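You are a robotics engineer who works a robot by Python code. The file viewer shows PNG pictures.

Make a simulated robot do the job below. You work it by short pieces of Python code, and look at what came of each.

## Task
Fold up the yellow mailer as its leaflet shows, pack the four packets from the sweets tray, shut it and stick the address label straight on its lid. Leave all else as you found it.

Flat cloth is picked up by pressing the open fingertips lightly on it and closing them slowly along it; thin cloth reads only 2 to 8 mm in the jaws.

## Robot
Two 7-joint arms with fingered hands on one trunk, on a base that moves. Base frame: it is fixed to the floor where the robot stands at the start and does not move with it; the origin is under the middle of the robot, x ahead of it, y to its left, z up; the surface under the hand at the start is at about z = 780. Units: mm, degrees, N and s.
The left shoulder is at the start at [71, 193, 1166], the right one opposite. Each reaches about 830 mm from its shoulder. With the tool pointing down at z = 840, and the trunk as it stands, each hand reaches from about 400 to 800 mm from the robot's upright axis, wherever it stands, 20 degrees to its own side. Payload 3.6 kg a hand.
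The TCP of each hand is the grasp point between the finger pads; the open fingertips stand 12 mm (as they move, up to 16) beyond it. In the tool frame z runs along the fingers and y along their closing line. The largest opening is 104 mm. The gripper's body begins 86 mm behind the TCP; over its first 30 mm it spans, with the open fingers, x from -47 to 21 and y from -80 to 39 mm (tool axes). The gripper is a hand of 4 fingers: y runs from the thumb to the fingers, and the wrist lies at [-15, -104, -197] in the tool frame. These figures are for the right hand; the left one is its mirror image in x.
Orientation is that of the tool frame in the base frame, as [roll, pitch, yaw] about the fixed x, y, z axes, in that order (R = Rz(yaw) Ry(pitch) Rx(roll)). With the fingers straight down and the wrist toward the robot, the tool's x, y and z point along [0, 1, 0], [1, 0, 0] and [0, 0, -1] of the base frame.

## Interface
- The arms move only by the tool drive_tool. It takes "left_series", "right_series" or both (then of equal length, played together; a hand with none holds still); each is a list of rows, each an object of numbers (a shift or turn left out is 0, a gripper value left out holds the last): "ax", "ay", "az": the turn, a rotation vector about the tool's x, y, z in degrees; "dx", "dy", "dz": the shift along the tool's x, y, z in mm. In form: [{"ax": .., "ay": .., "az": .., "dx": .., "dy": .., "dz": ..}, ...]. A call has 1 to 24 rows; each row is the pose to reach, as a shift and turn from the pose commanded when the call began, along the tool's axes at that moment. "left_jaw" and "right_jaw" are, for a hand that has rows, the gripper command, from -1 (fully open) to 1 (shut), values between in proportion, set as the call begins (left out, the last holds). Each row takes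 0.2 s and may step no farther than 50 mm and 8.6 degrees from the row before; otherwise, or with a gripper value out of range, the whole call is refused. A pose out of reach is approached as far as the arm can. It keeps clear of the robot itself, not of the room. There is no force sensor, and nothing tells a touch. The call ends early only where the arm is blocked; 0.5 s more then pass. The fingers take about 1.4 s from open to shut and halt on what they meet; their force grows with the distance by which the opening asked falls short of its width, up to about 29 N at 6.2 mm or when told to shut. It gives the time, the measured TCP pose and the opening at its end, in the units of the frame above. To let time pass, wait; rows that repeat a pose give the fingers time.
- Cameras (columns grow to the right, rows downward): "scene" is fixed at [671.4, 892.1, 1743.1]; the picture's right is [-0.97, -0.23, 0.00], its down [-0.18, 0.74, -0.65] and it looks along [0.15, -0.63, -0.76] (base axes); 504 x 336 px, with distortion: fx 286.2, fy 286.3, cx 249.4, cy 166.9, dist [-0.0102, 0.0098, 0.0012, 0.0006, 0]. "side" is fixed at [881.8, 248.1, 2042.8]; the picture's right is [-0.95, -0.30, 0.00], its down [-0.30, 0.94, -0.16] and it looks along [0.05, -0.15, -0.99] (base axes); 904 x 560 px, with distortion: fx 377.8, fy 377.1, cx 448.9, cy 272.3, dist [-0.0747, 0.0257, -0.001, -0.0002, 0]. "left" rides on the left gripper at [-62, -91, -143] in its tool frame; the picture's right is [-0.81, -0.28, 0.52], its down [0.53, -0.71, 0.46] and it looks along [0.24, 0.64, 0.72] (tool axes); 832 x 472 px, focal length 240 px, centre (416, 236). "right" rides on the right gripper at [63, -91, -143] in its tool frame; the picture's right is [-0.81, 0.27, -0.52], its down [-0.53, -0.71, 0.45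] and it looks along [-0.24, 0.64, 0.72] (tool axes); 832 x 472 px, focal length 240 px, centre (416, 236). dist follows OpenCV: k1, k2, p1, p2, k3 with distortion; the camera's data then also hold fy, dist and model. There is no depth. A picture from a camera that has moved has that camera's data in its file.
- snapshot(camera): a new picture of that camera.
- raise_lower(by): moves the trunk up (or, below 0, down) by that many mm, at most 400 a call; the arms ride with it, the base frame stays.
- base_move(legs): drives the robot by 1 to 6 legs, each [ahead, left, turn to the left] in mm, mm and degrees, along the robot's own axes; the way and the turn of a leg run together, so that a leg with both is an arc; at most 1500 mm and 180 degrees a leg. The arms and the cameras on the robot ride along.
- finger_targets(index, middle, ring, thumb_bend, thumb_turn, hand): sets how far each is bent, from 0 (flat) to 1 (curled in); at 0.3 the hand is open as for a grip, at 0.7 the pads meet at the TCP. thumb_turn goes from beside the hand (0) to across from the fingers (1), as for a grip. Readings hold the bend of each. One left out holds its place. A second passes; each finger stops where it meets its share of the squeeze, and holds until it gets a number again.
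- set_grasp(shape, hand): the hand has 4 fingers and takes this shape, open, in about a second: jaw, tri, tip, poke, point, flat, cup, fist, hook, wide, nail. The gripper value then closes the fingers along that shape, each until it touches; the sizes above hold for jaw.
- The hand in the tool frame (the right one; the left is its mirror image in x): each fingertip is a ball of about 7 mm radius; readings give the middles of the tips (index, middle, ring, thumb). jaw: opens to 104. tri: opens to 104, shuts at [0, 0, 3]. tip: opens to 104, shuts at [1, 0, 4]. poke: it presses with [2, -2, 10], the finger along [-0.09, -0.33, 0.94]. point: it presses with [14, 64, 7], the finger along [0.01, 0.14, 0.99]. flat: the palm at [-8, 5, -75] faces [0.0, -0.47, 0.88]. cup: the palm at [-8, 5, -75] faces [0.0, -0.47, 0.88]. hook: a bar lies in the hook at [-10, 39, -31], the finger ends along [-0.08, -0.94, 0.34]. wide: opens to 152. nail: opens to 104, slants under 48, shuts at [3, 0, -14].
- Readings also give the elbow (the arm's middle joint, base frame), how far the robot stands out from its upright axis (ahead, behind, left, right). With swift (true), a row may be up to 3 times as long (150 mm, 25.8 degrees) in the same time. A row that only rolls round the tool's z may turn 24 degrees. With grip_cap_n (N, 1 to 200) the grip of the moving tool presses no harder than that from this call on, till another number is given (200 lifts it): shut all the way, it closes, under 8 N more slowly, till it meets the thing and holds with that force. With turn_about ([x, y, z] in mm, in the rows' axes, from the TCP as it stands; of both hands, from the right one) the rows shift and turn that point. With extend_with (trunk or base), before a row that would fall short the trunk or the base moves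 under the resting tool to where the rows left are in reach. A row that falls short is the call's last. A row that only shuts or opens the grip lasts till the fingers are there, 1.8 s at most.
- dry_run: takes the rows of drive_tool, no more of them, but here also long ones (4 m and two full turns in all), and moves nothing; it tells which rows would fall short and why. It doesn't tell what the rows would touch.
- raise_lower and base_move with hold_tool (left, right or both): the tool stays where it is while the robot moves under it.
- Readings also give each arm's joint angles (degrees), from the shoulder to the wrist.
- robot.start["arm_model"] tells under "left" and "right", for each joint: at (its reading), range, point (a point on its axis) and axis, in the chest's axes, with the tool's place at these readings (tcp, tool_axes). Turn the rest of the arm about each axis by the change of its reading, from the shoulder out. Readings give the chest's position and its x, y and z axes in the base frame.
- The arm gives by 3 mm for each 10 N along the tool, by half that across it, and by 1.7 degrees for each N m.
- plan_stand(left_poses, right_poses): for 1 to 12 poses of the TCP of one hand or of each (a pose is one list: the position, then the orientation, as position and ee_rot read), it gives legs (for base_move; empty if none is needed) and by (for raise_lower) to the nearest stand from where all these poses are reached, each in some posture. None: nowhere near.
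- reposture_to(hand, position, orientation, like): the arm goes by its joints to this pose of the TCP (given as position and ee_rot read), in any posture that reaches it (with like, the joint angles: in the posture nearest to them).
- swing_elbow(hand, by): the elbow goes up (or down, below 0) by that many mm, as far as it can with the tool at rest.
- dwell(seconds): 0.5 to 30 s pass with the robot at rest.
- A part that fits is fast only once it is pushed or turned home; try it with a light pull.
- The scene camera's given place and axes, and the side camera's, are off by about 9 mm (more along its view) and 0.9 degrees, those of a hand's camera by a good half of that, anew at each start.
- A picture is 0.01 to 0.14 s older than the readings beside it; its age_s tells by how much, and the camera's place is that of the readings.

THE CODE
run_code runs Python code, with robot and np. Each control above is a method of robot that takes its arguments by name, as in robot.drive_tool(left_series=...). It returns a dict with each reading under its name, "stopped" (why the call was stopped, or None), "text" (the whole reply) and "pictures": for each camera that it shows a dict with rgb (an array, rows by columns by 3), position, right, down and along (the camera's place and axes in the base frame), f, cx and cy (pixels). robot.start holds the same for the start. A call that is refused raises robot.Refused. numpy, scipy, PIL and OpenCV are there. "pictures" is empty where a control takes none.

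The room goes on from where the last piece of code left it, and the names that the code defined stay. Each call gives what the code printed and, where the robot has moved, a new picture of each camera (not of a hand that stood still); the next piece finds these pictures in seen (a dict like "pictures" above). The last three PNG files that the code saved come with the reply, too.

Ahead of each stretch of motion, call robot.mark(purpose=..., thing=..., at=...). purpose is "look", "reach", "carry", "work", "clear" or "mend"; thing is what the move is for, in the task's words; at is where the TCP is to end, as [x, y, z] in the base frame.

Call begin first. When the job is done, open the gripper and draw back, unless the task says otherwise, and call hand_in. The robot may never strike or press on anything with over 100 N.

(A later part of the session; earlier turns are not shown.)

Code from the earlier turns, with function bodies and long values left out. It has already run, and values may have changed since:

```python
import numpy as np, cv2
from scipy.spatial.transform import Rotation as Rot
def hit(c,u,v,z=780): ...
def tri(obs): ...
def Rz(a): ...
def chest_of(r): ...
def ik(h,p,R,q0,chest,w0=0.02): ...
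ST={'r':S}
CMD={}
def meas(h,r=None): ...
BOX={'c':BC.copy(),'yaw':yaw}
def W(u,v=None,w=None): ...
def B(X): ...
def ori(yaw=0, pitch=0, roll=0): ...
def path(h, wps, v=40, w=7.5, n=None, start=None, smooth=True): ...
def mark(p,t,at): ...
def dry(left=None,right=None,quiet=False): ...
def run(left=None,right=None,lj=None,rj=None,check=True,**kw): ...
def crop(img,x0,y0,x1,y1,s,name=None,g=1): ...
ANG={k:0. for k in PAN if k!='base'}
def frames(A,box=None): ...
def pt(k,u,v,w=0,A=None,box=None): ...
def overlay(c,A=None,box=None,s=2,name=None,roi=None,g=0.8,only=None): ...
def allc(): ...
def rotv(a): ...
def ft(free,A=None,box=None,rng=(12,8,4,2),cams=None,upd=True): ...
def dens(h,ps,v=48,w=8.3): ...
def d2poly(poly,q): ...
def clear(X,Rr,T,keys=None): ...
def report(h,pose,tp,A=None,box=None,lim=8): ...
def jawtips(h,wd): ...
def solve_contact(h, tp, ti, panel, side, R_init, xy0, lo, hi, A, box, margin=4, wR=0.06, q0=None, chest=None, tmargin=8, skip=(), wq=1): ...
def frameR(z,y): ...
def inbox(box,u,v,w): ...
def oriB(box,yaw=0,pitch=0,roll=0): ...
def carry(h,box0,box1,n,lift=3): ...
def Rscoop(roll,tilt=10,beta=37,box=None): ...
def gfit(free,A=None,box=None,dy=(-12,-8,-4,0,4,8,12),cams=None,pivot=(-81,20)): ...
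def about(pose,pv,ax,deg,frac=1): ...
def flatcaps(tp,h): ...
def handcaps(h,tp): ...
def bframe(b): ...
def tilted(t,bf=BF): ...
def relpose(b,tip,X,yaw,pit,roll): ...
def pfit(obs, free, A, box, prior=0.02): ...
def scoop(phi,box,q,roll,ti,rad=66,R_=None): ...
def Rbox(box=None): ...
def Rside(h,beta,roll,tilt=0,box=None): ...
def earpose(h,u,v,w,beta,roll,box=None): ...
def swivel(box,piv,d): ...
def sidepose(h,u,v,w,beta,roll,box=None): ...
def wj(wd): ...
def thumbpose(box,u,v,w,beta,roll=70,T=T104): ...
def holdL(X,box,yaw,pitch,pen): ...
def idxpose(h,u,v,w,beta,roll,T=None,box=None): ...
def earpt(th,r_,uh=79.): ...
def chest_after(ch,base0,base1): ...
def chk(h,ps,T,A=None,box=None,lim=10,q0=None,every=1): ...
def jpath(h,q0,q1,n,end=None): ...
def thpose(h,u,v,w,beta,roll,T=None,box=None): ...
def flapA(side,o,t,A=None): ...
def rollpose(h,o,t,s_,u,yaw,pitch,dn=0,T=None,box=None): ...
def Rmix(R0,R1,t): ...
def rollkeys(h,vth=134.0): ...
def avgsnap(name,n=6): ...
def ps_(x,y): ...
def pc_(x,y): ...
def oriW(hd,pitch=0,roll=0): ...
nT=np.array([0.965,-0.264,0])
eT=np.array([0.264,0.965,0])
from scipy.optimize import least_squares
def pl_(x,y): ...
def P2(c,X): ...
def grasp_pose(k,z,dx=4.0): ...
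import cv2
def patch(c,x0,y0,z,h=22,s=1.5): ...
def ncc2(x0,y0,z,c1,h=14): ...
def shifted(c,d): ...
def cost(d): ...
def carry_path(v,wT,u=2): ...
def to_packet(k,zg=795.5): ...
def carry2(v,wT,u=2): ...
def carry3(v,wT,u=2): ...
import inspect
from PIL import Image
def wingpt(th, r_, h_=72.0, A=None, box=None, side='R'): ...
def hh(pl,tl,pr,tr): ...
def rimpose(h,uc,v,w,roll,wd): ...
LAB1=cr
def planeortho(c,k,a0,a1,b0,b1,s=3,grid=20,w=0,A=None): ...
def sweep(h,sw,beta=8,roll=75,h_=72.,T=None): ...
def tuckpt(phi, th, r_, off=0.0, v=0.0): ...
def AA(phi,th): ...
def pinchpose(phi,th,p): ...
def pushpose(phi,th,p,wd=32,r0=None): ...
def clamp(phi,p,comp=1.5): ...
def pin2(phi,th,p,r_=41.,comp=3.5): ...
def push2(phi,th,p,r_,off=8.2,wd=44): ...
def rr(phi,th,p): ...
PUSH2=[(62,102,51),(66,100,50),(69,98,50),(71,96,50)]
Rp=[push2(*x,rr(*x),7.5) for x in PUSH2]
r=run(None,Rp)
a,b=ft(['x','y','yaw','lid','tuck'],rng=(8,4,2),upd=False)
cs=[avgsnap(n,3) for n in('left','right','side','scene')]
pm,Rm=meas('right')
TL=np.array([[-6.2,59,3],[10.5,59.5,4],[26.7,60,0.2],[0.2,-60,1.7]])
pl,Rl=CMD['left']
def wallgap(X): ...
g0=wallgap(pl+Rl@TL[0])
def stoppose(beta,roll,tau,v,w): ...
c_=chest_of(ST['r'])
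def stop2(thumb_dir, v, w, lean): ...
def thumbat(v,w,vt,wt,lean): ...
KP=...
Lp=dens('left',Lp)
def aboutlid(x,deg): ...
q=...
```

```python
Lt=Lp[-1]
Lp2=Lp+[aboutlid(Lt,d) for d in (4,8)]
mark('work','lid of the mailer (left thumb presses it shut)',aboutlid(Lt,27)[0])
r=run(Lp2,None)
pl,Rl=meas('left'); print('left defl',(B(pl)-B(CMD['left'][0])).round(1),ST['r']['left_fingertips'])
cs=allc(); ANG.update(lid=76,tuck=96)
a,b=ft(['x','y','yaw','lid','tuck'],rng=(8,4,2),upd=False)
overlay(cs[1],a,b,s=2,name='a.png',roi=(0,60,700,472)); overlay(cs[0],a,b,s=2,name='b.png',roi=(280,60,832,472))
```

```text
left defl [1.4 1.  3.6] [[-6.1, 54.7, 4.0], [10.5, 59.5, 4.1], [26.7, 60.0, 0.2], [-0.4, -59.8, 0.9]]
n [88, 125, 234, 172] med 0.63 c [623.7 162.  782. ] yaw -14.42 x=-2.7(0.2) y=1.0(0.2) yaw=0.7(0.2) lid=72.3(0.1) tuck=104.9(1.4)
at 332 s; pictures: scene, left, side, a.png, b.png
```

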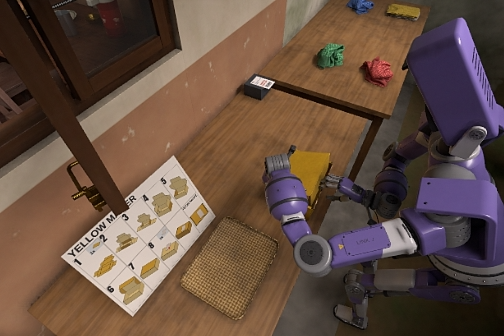

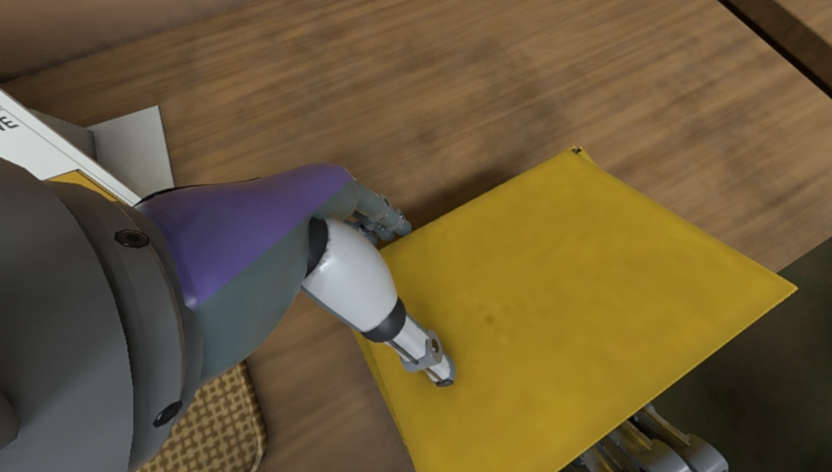

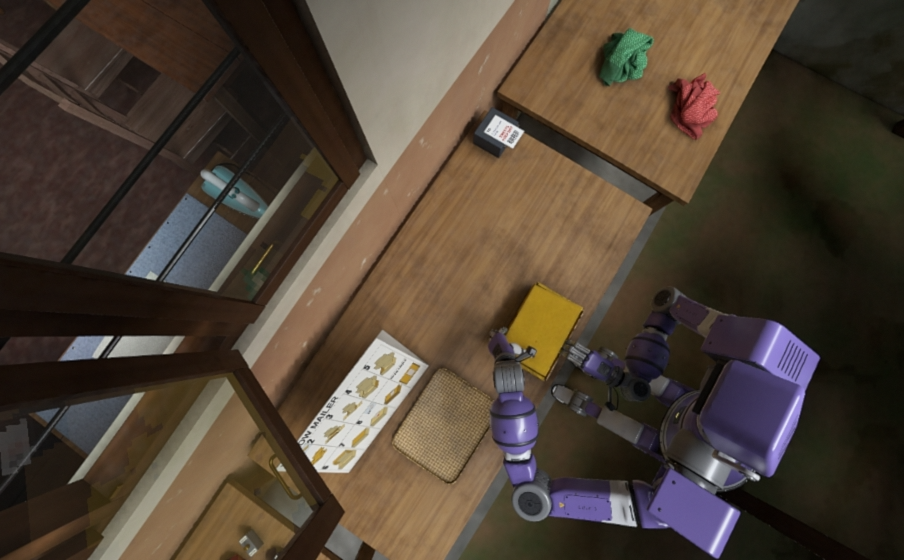

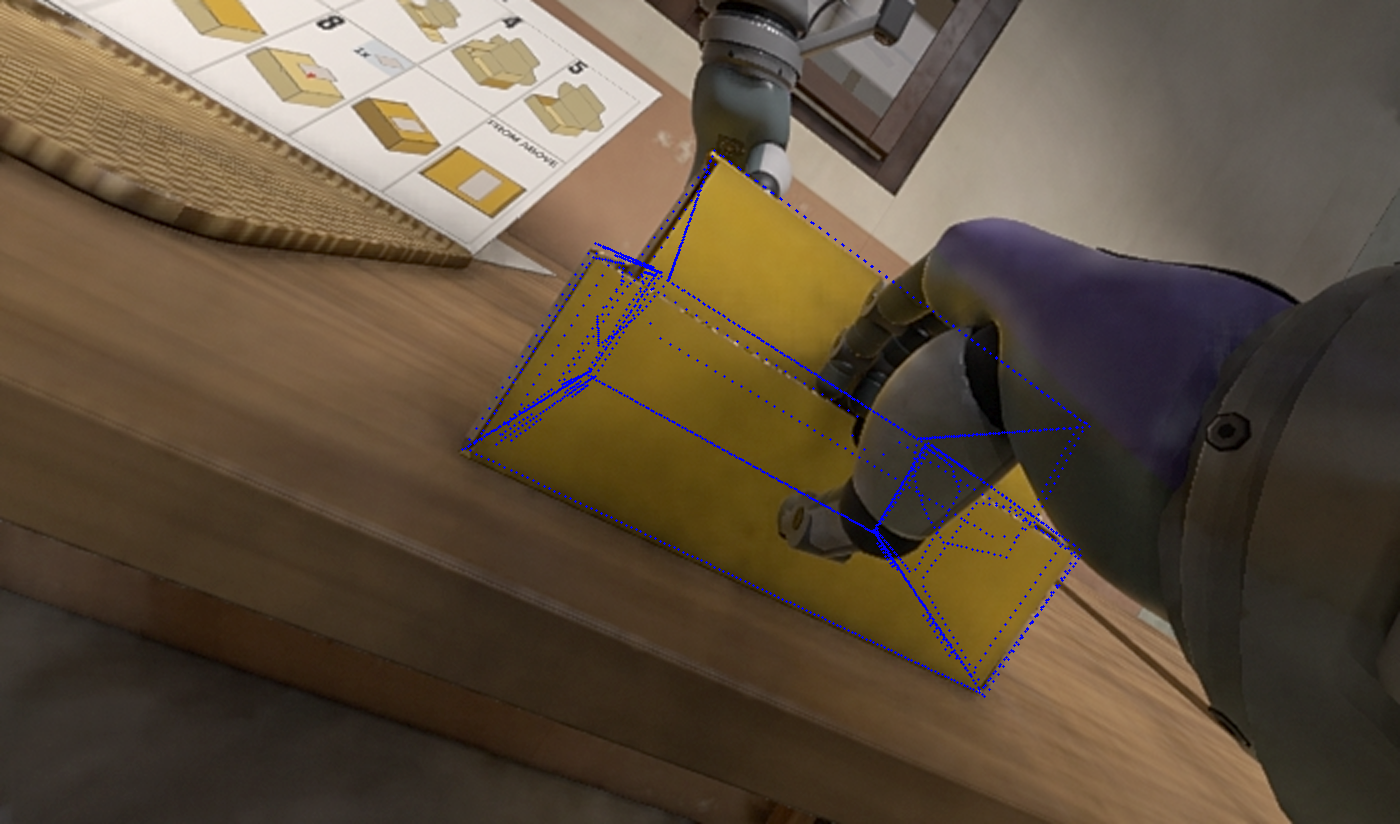

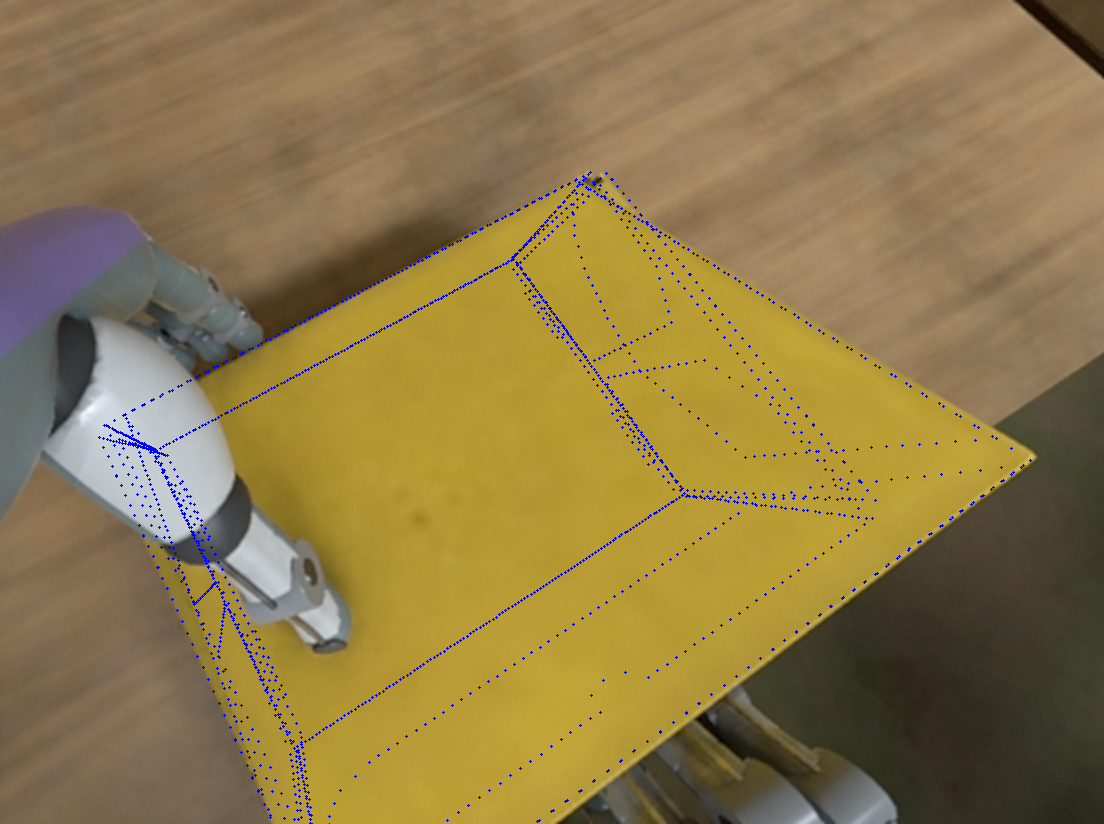

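```python
pR,RR=CMD['right']; b0=B(pR)
Rp=path('right',[(W(b0+[-14,0,4]),RR),(W(b0+[-34,-25,40]),ori(0,48)),(W(-125,-90,150),ori(0,42,10))],n=8)
Lp=[aboutlid(Lt,d) for d in (9,11,14.5,18,21.5,25,28,30)]
mark('work','lid of the mailer (left thumb presses it shut, right hand draws back)',Lp[-1][0])
r=run(Lp,Rp)
pl,Rl=meas('left'); print('left defl',(B(pl)-B(CMD['left'][0])).round(1),ST['r']['left_fingertips'], 'thumb',B(pl+Rl@np.array(ST['r']['left_fingertips'][3])).round(1))
cs=allc(); ANG.update(lid=94,tuck=85)
a,b=ft(['x','y','yaw','lid','B','F'],rng=(8,4,2),upd=False)
overlay(cs[1],a,b,s=2,name='a.png',roi=(0,60,700,472)); overlay(cs[0],a,b,s=2,name='b.png',roi=(280,60,832,472))
```

```text
Traceback (most recent call last):
  File "code171", line 6, in <module>
    r=run(Lp,Rp)
  File "code9", line 18, in run
    if not ok: raise RuntimeError('dry: '+t[:700])
               ^^^^^^^^^^^^^^^^^^^^^^^^^^^^^^^^^^^
RuntimeError: dry: right hand would fall short: row 5, 6, 7, 8 (row 5: joint 4 at its end (1 is at the shoulder); short by 7.0 mm and 1.0 degrees; the last pose is in reach with the trunk moved by 100.0 mm; with extend_with the robot looks for a place from which the rows are in reach)
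left fingertips at the last pose, as now bent (base frame): [[736.0, 190.0, 858.0], [746.0, 203.0, 851.0], [753.0, 217.0, 848.0], [634.0, 243.0, 868.0]]
right fingertips at the last pose, as now bent (base frame): [[506.0, 104.0, 948.0], [503.0, 87.0, 946.0], [496.0, 72.0, 947.0], [464.0, 116.0, 910.0]]
at 332 s; pictures: scene, side
```

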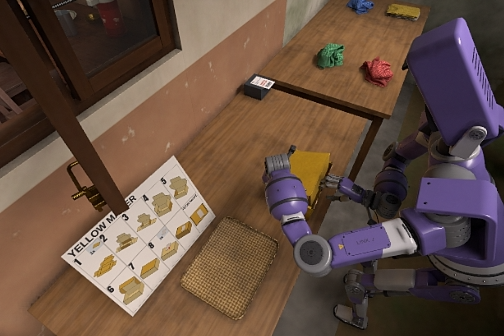

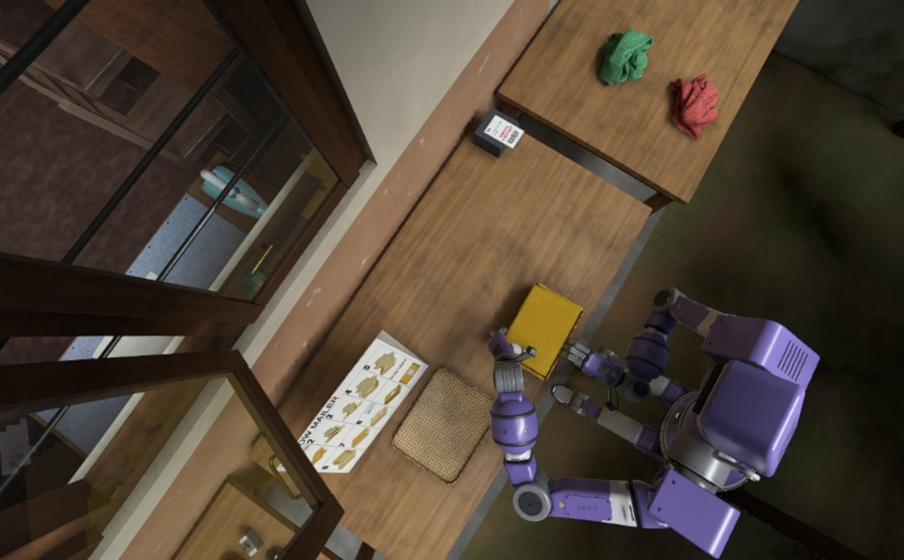

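```python
Rp=path('right',[(W(b0+[-14,0,3]),RR),(W(b0+[-24,0,35]),ori(0,52)),(W(b0+[-20,0,72]),ori(0,54))],n=8)
r=run(Lp,Rp)
pl,Rl=meas('left'); print('left defl',(B(pl)-B(CMD['left'][0])).round(1),ST['r']['left_fingertips'], 'thumb',B(pl+Rl@np.array(ST['r']['left_fingertips'][3])).round(1))
cs=allc(); ANG.update(lid=94,tuck=85)
a,b=ft(['x','y','yaw','lid','B','F'],rng=(8,4,2),upd=False)
overlay(cs[1],a,b,s=2,name='a.png',roi=(0,60,700,472)); overlay(cs[0],a,b,s=2,name='b.png',roi=(280,60,832,472))
```

```text
left defl [-1.   0.3  3.1] [[-6.0, 57.9, 3.6], [10.5, 59.5, 4.1], [26.7, 60.0, 0.2], [-0.1, -59.8, 2.0]] thumb [-15.5  81.7  86.7]
n [125, 252, 191, 219] med 0.7 c [624.4 163.3 782. ] yaw -13.57 x=-2.0(0.2) y=2.3(0.2) yaw=1.6(0.1) lid=90.4(32.5) B=84.5(0.3) F=87.6(0.2)
at 334 s; pictures: scene, right, left, side, a.png, b.png
```

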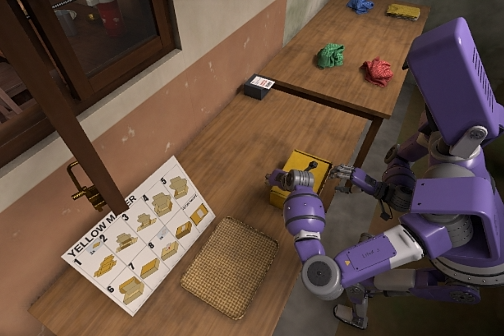

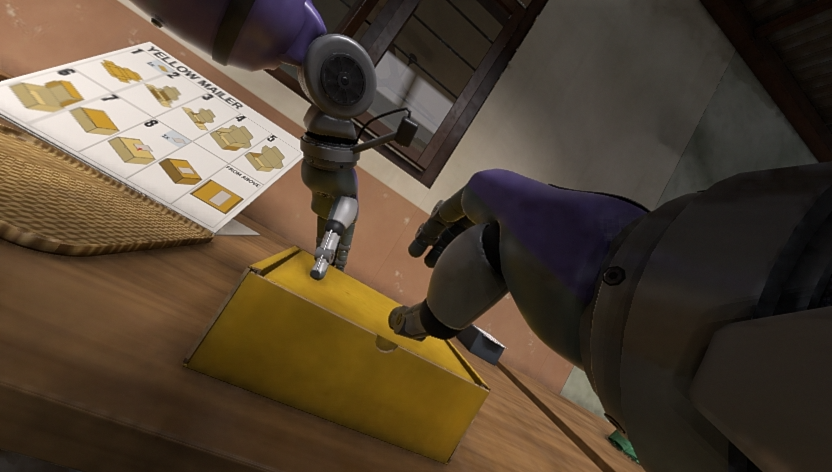

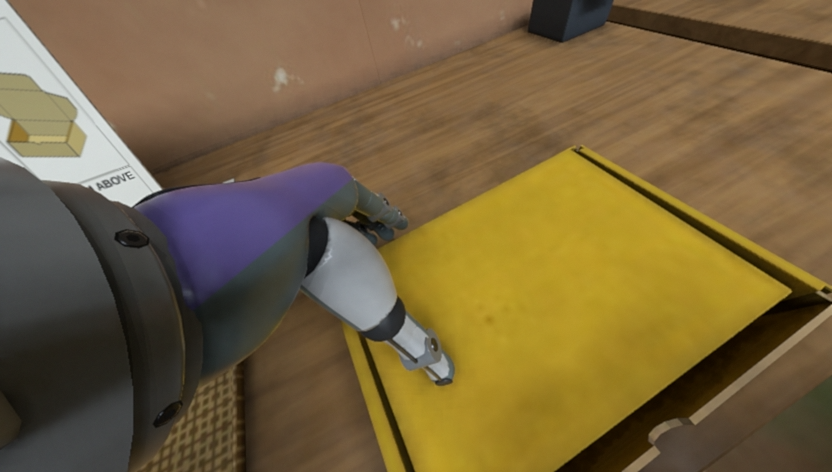

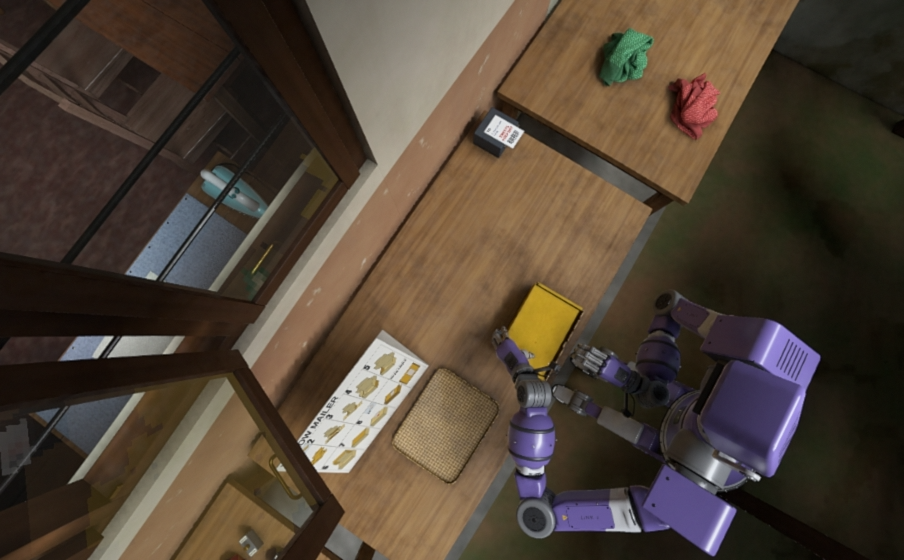

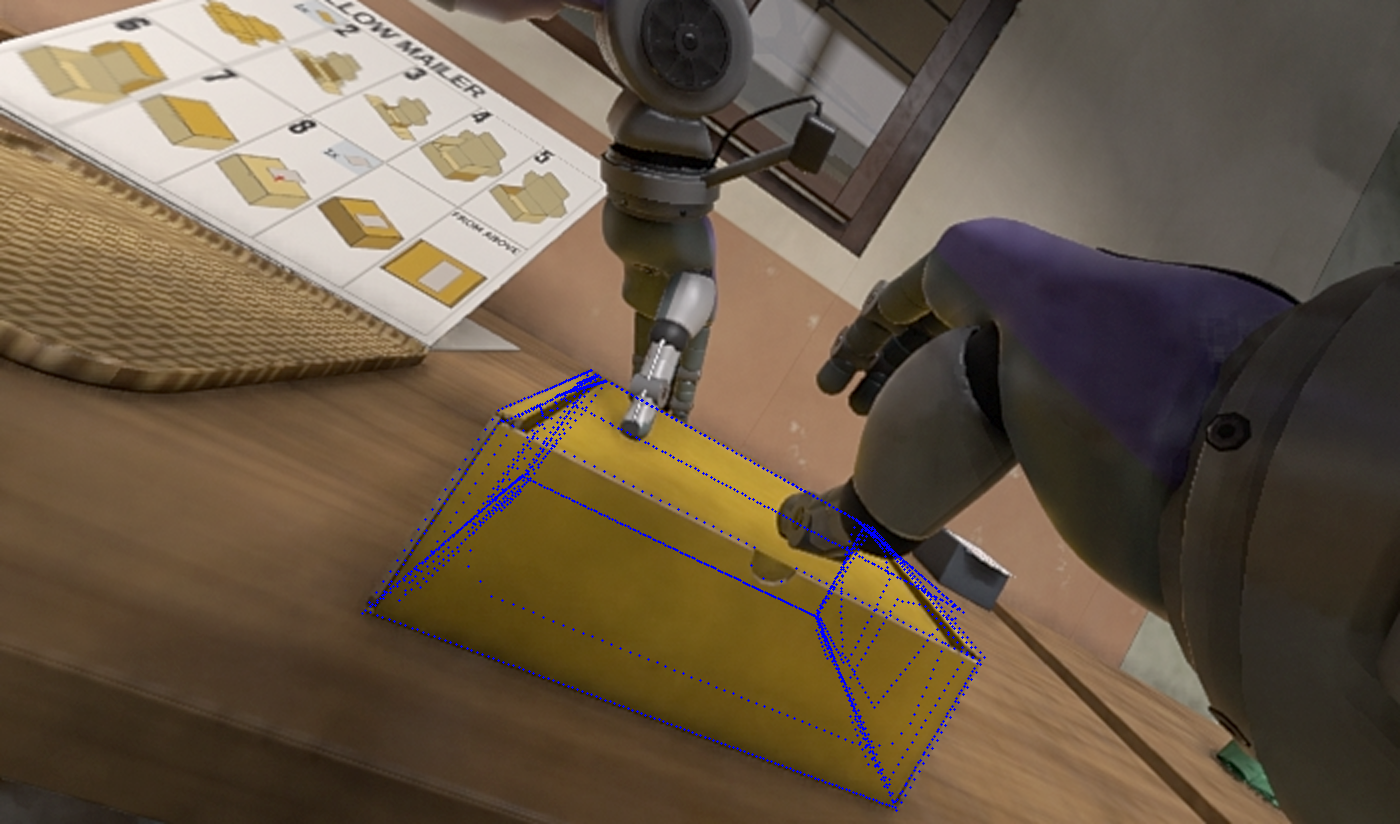

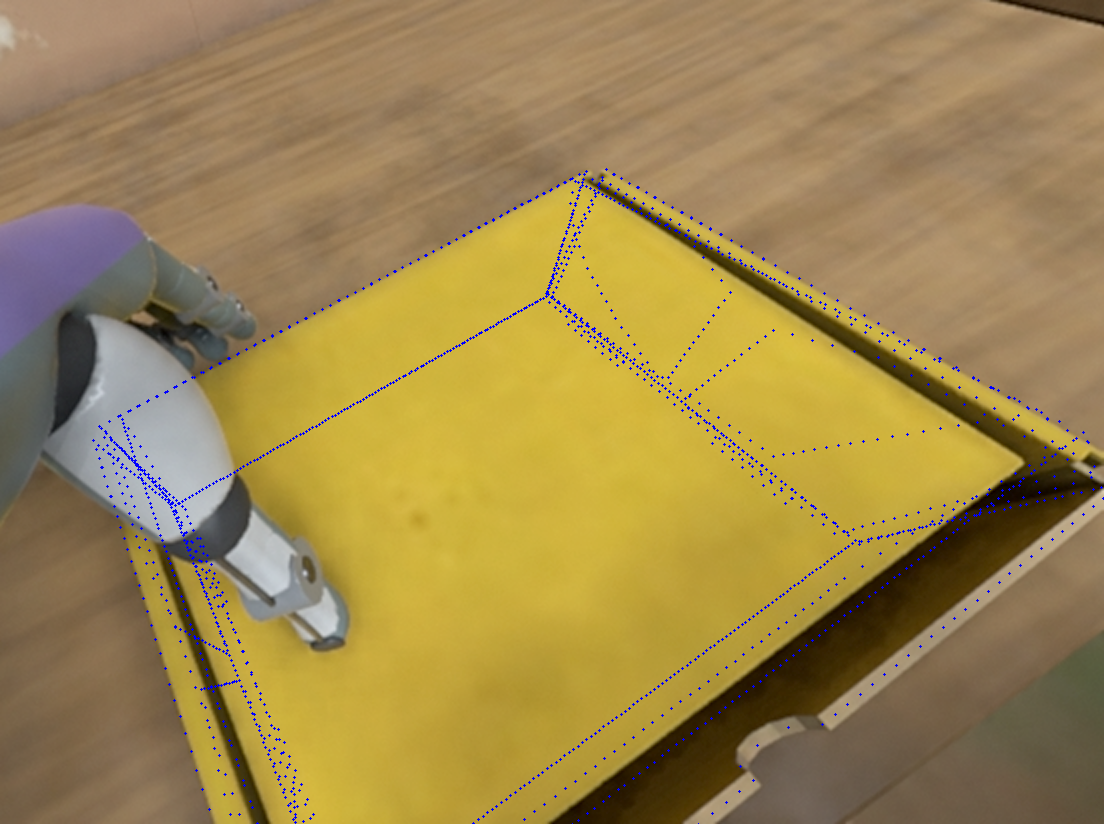

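```python
BOX.update(b); ANG.update(B=85,F=86.5)
p1,R1_=CMD['left']; up=lambda x,du,dv,dw:(x[0]+Rbox()@np.array([du,dv,dw],float),x[1])
Lp=[up(CMD['left'],0,0,3),up(CMD['left'],1,0,8),up(CMD['left'],2,3,20),up(CMD['left'],3,10,38),up(CMD['left'],3,18,52)]
mark('clear','lid of the mailer',Lp[-1][0])
r=run(Lp,None)
cs=allc(); ANG.update(lid=95,tuck=85)
a,b=ft(['x','y','yaw','lid','B','F'],rng=(8,4,2),upd=False)
overlay(cs[1],a,b,s=3,name='a.png',roi=(150,200,550,472)); overlay(cs[0],a,b,s=2,name='b.png',roi=(280,60,832,472))
```

```text
n [142, 263, 184, 181] med 0.76 c [624.4 163.2 782. ] yaw -13.67 x=-0.1(0.2) y=-0.2(0.2) yaw=-0.1(0.1) lid=95.0(33.3) B=85.7(0.2) F=87.0(0.2)
at 336 s; pictures: scene, left, side, a.png, b.png
```

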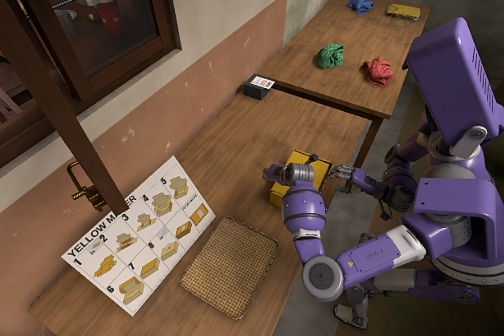

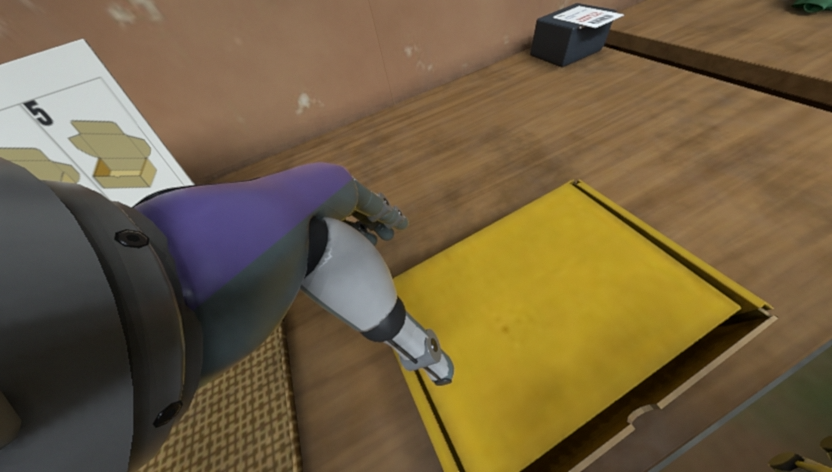

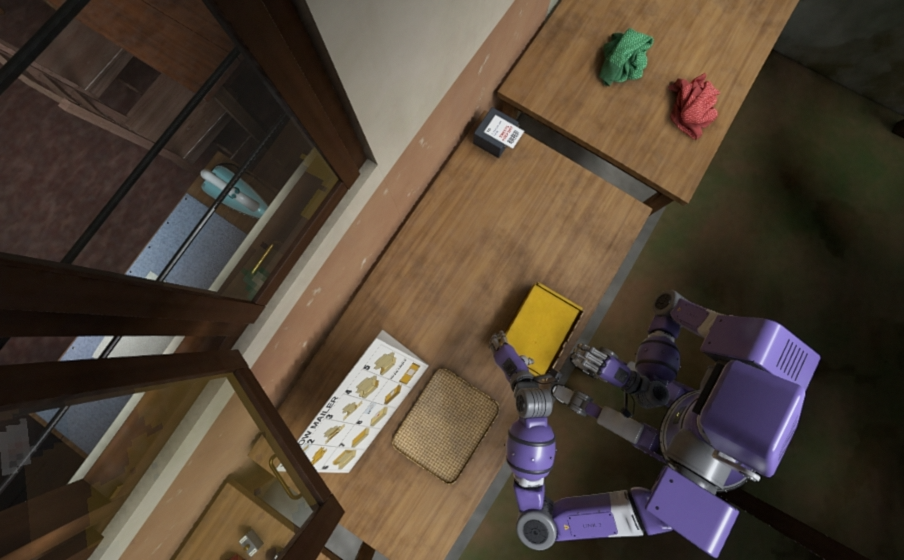

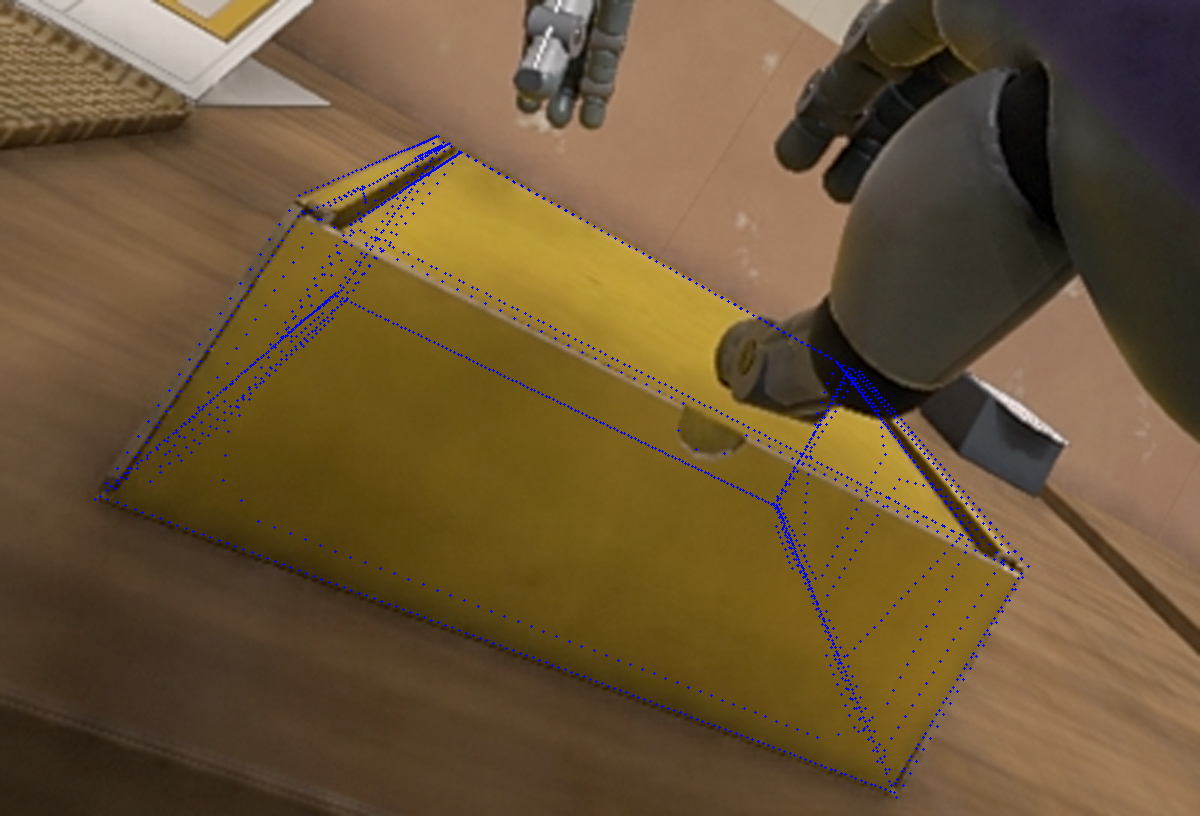

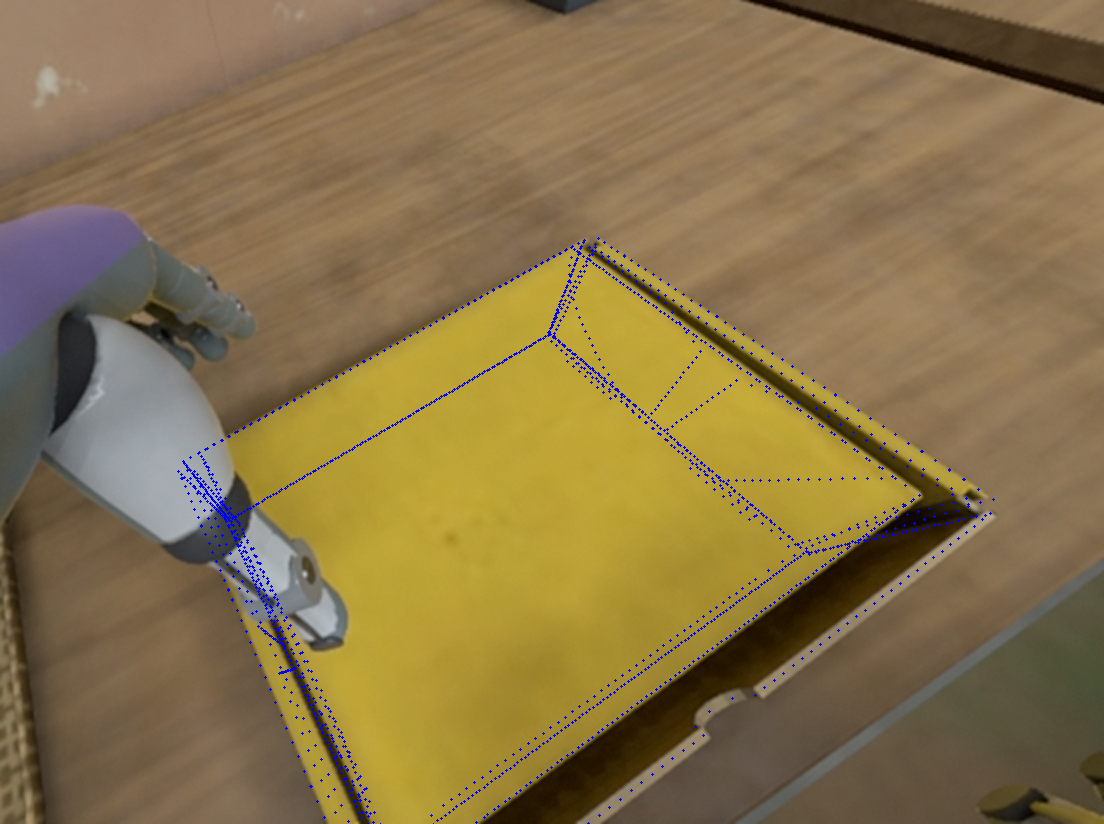

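```python
BOX.update(b); ANG.update(a)
cs=[avgsnap(n,4) for n in('left','right','side','scene')]
cl,cr,sd,sc=cs
def gcrop(c,x0,y0,x1,y1,s):
    im=crop(c['rgb'],x0,y0,x1,y1,s).copy()
    for x in range(x0+(-x0)%10,x1,10):
        cv2.putText(im,str(x),(int((x+.5-x0)*s)-12,12),0,0.4,(0,255,255),1)
        for y in range(y0+(-y0)%10,y1,10): cv2.circle(im,(int((x+.5-x0)*s),int((y+.5-y0)*s)),1,(0,255,255),-1)
    for y in range(y0+(-y0)%10,y1,10): cv2.putText(im,str(y),(0,int((y+.5-y0)*s)+4),0,0.4,(0,255,255),1)
    return im
Image.fromarray(np.hstack([gcrop(sd,465,98,535,168,11),gcrop(sc,232,62,287,117,14)])).save('a.png')
Image.fromarray(gcrop(cl,520,0,640,75,10)).save('b.png')
Image.fromarray(gcrop(LAB1,605,50,755,140,9)).save('c.png')
```

```text
at 336 s; pictures: a.png, b.png, c.png
```

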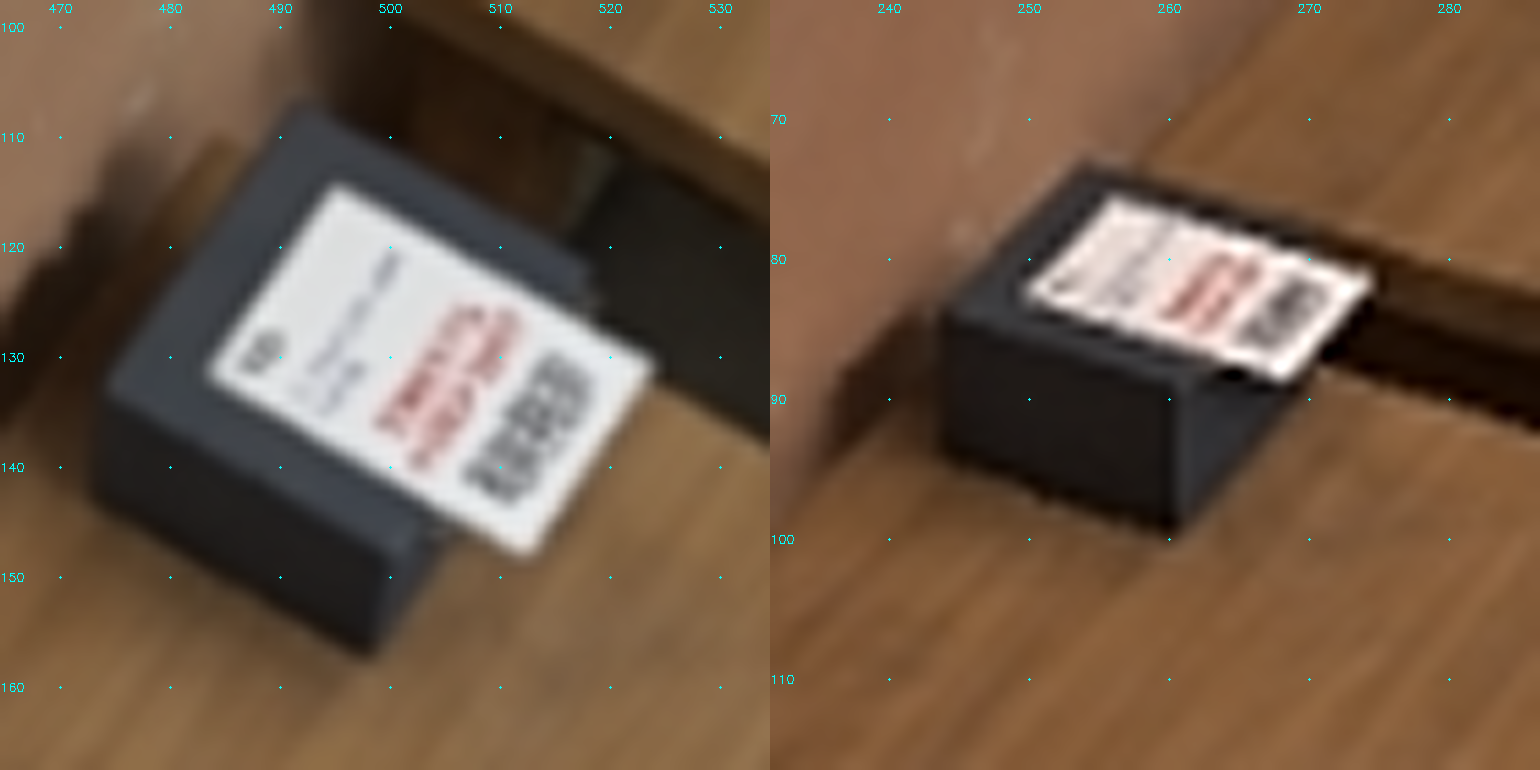

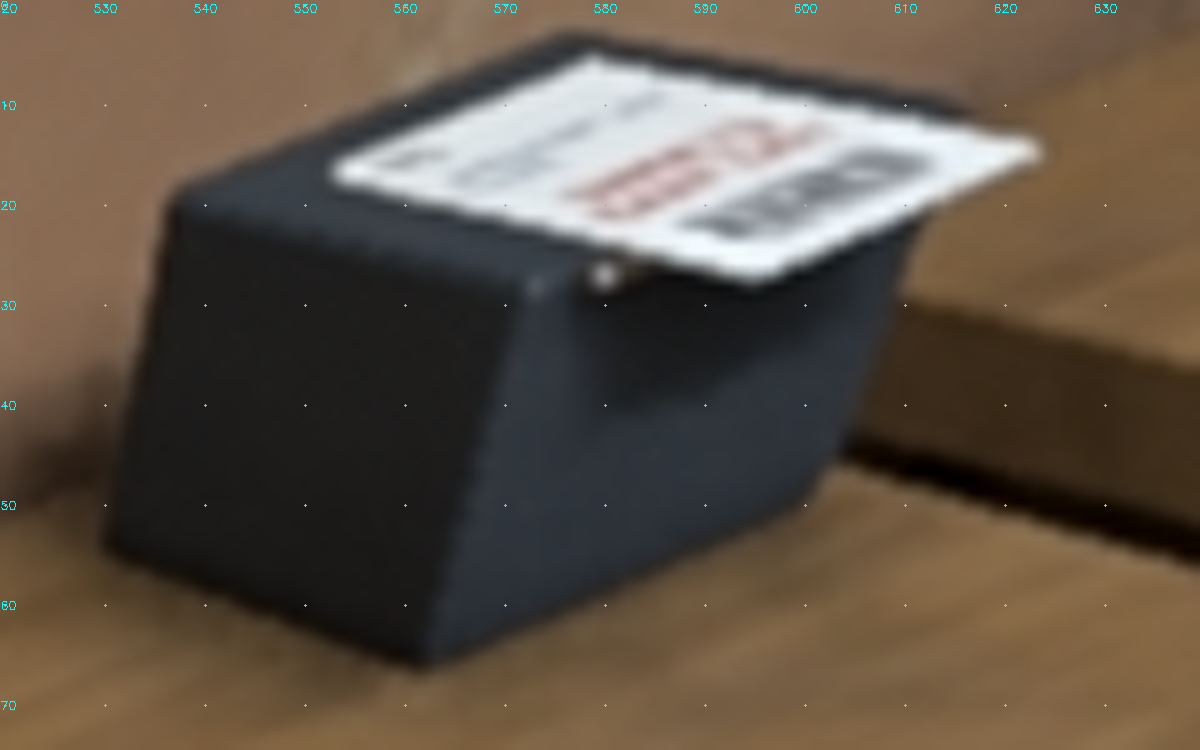

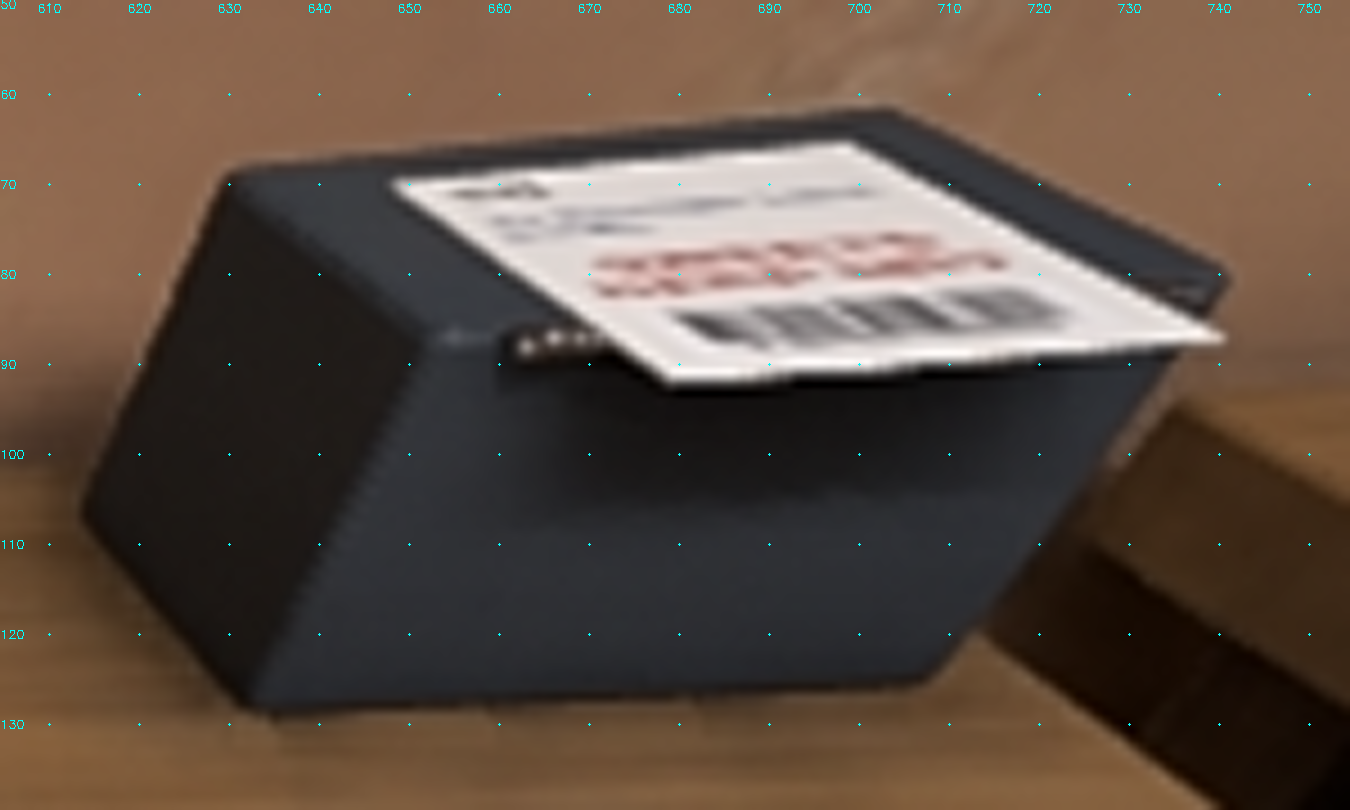

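```python
def px(x0,y0,s,X,Y): return (x0+X/s-0.5,y0+Y/s-0.5)
O={
'farL':[(sd,*px(465,98,11,206,373)),(sc,*px(232,62,14,1022-770,293)),(cl,*px(520,0,10,326,176)),(LAB1,*px(605,50,9,385,182))],
'farR':[(sd,*px(465,98,11,335,182)),(sc,*px(232,62,14,1113-770,198)),(cl,*px(520,0,10,595,56)),(LAB1,*px(605,50,9,848,142))],
'nearR':[(sd,*px(465,98,11,657,364)),(sc,*px(232,62,14,1378-770,278)),(cl,*px(520,0,10,1052,146)),(LAB1,*px(605,50,9,1235,338))],
'nearL':[(sd,*px(465,98,11,527,560)),(sc,*px(232,62,14,1285-770,382)),(cl,*px(520,0,10,757,283)),(LAB1,*px(605,50,9,672,390))],
'blkTopNL':[(sd,*px(465,98,11,400,555)),(sc,*px(232,62,14,1180-770,382)),(cl,*px(520,0,10,530,288)),(LAB1,*px(605,50,9,432,342))],
'blkBotNL':[(sd,*px(465,98,11,372,662)),(sc,*px(232,62,14,1175-770,536)),(cl,*px(520,0,10,422,672)),(LAB1,*px(605,50,9,255,718))],
'blkTopFL':[(sd,*px(465,98,11,103,388)),(sc,*px(232,62,14,942-770,312)),(cl,*px(520,0,10,168,197)),(LAB1,*px(605,50,9,225,172))],
'blkTopFR':[(sd,*px(465,98,11,298,97)),(sc,*px(232,62,14,1087-770,158)),(cl,*px(520,0,10,570,32)),(LAB1,*px(605,50,9,892,106))],
}
LC={}
for k,o in O.items():
    X=tri(o); X=X[0] if isinstance(X,tuple) else X; LC[k]=np.array(X)
    print(k,np.round(X,1),[np.round(np.array(P2(c,X))-[u,v],1).tolist() for c,u,v in o])
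d=(LC['farL']+LC['farR']-LC['nearL']-LC['nearR'])/2; e=(LC['farL']+LC['nearL']-LC['farR']-LC['nearR'])/2
print('len',np.linalg.norm(d),'wid',np.linalg.norm(e),'heading',np.degrees(np.arctan2(d[1],d[0])),np.degrees(np.arctan2(e[1],e[0]))-90)
print('overhang',(LC['blkTopNL']-LC['nearL'])@d/np.linalg.norm(d))
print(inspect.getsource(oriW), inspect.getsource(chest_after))
```

```text
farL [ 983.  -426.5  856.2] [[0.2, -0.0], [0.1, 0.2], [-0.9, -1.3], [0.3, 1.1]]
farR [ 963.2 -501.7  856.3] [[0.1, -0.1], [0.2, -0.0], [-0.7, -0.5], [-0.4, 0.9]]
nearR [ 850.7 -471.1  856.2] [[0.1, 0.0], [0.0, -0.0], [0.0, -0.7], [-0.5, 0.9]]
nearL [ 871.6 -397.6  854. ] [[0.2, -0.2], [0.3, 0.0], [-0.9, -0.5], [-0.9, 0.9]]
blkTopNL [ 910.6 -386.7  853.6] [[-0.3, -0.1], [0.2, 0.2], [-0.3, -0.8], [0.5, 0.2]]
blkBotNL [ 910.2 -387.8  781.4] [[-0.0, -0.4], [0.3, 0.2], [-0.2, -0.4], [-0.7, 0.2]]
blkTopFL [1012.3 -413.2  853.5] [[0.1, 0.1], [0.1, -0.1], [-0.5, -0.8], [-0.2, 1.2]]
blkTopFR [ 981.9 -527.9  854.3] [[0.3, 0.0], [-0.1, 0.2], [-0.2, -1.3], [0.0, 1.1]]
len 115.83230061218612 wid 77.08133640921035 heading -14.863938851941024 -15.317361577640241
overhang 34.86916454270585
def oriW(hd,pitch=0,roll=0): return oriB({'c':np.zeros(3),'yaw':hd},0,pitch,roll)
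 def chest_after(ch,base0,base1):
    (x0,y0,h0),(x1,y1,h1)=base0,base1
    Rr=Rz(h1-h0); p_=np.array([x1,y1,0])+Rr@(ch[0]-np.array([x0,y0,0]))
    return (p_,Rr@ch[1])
at 336 s; pictures: none, as the robot has not moved
```

```python
LN=(LC['nearL']+LC['nearR'])/2; LN[2]=855.5; HD=-15.1; dL=np.array([np.cos(np.radians(HD)),np.sin(np.radians(HD)),0])
def eul(R): return Rot.from_matrix(R).as_euler('xyz',degrees=True).tolist()
for p in (50,60,70):
    R_=oriW(HD,p); X=LN+dL*12
    t=robot.plan_stand(right_poses=[X.tolist()+eul(R_),(X-dL*50).tolist()+eul(R_),(X+[0,0,50]).tolist()+eul(R_)])
    print(p,t['text'][:400])
print(robot.start.get('stands out'),robot.start.get('chest position'),robot.start.get('trunk travel left (down, up)'))
n3=np.r_[nT[:2],0]; e3=np.r_[eT[:2],0]
for nm,c,u,v,z in [('leg foot',sc,346,192,0),('footL tip',sd,553,391,40),('footR tip',sd,572,358,40),('table corner',sd,655,208,780.5),('table2 corner',sd,688,202,780.5)]:
    X=hit(c,u,v,z); print(nm,np.round(X),'n',round(X@n3),'e',round(X@e3))
X=np.array([187,297,0]); print('robot n',X@n3,'e',X@e3,'label n',LN@n3,'e',LN@e3)
Image.fromarray(gcrop(sd,520,170,840,470,4)).save('a.png'); Image.fromarray(gcrop(sc,300,90,504,336,5)).save('b.png')
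```

```text
50 legs: [[150.0, -150.0, 0.0]]
by: -100.0
60 legs: [[150.0, -75.0, 0.0]]
by: -200.0
70 legs: [[150.0, -75.0, 0.0]]
by: -200.0
[571.0, 260.0, 415.0, 567.0] [53.0, -1.1, 1175.9] [-400.0, 137.0]
leg foot [ 251. -473.    0.] n 368 e -390
footL tip [300. 385.  40.] n 188 e 451
footR tip [250. 194.  40.] n 190 e 253
table corner [ 329. -374.  780.] n 416 e -274
table2 corner [ 218. -432.  780.] n 325 e -360
robot n 102.04699999999998 e 335.973 label n 945.6916073164714 e -191.83124796559713
at 336 s; pictures: scene, side, a.png, b.png
```

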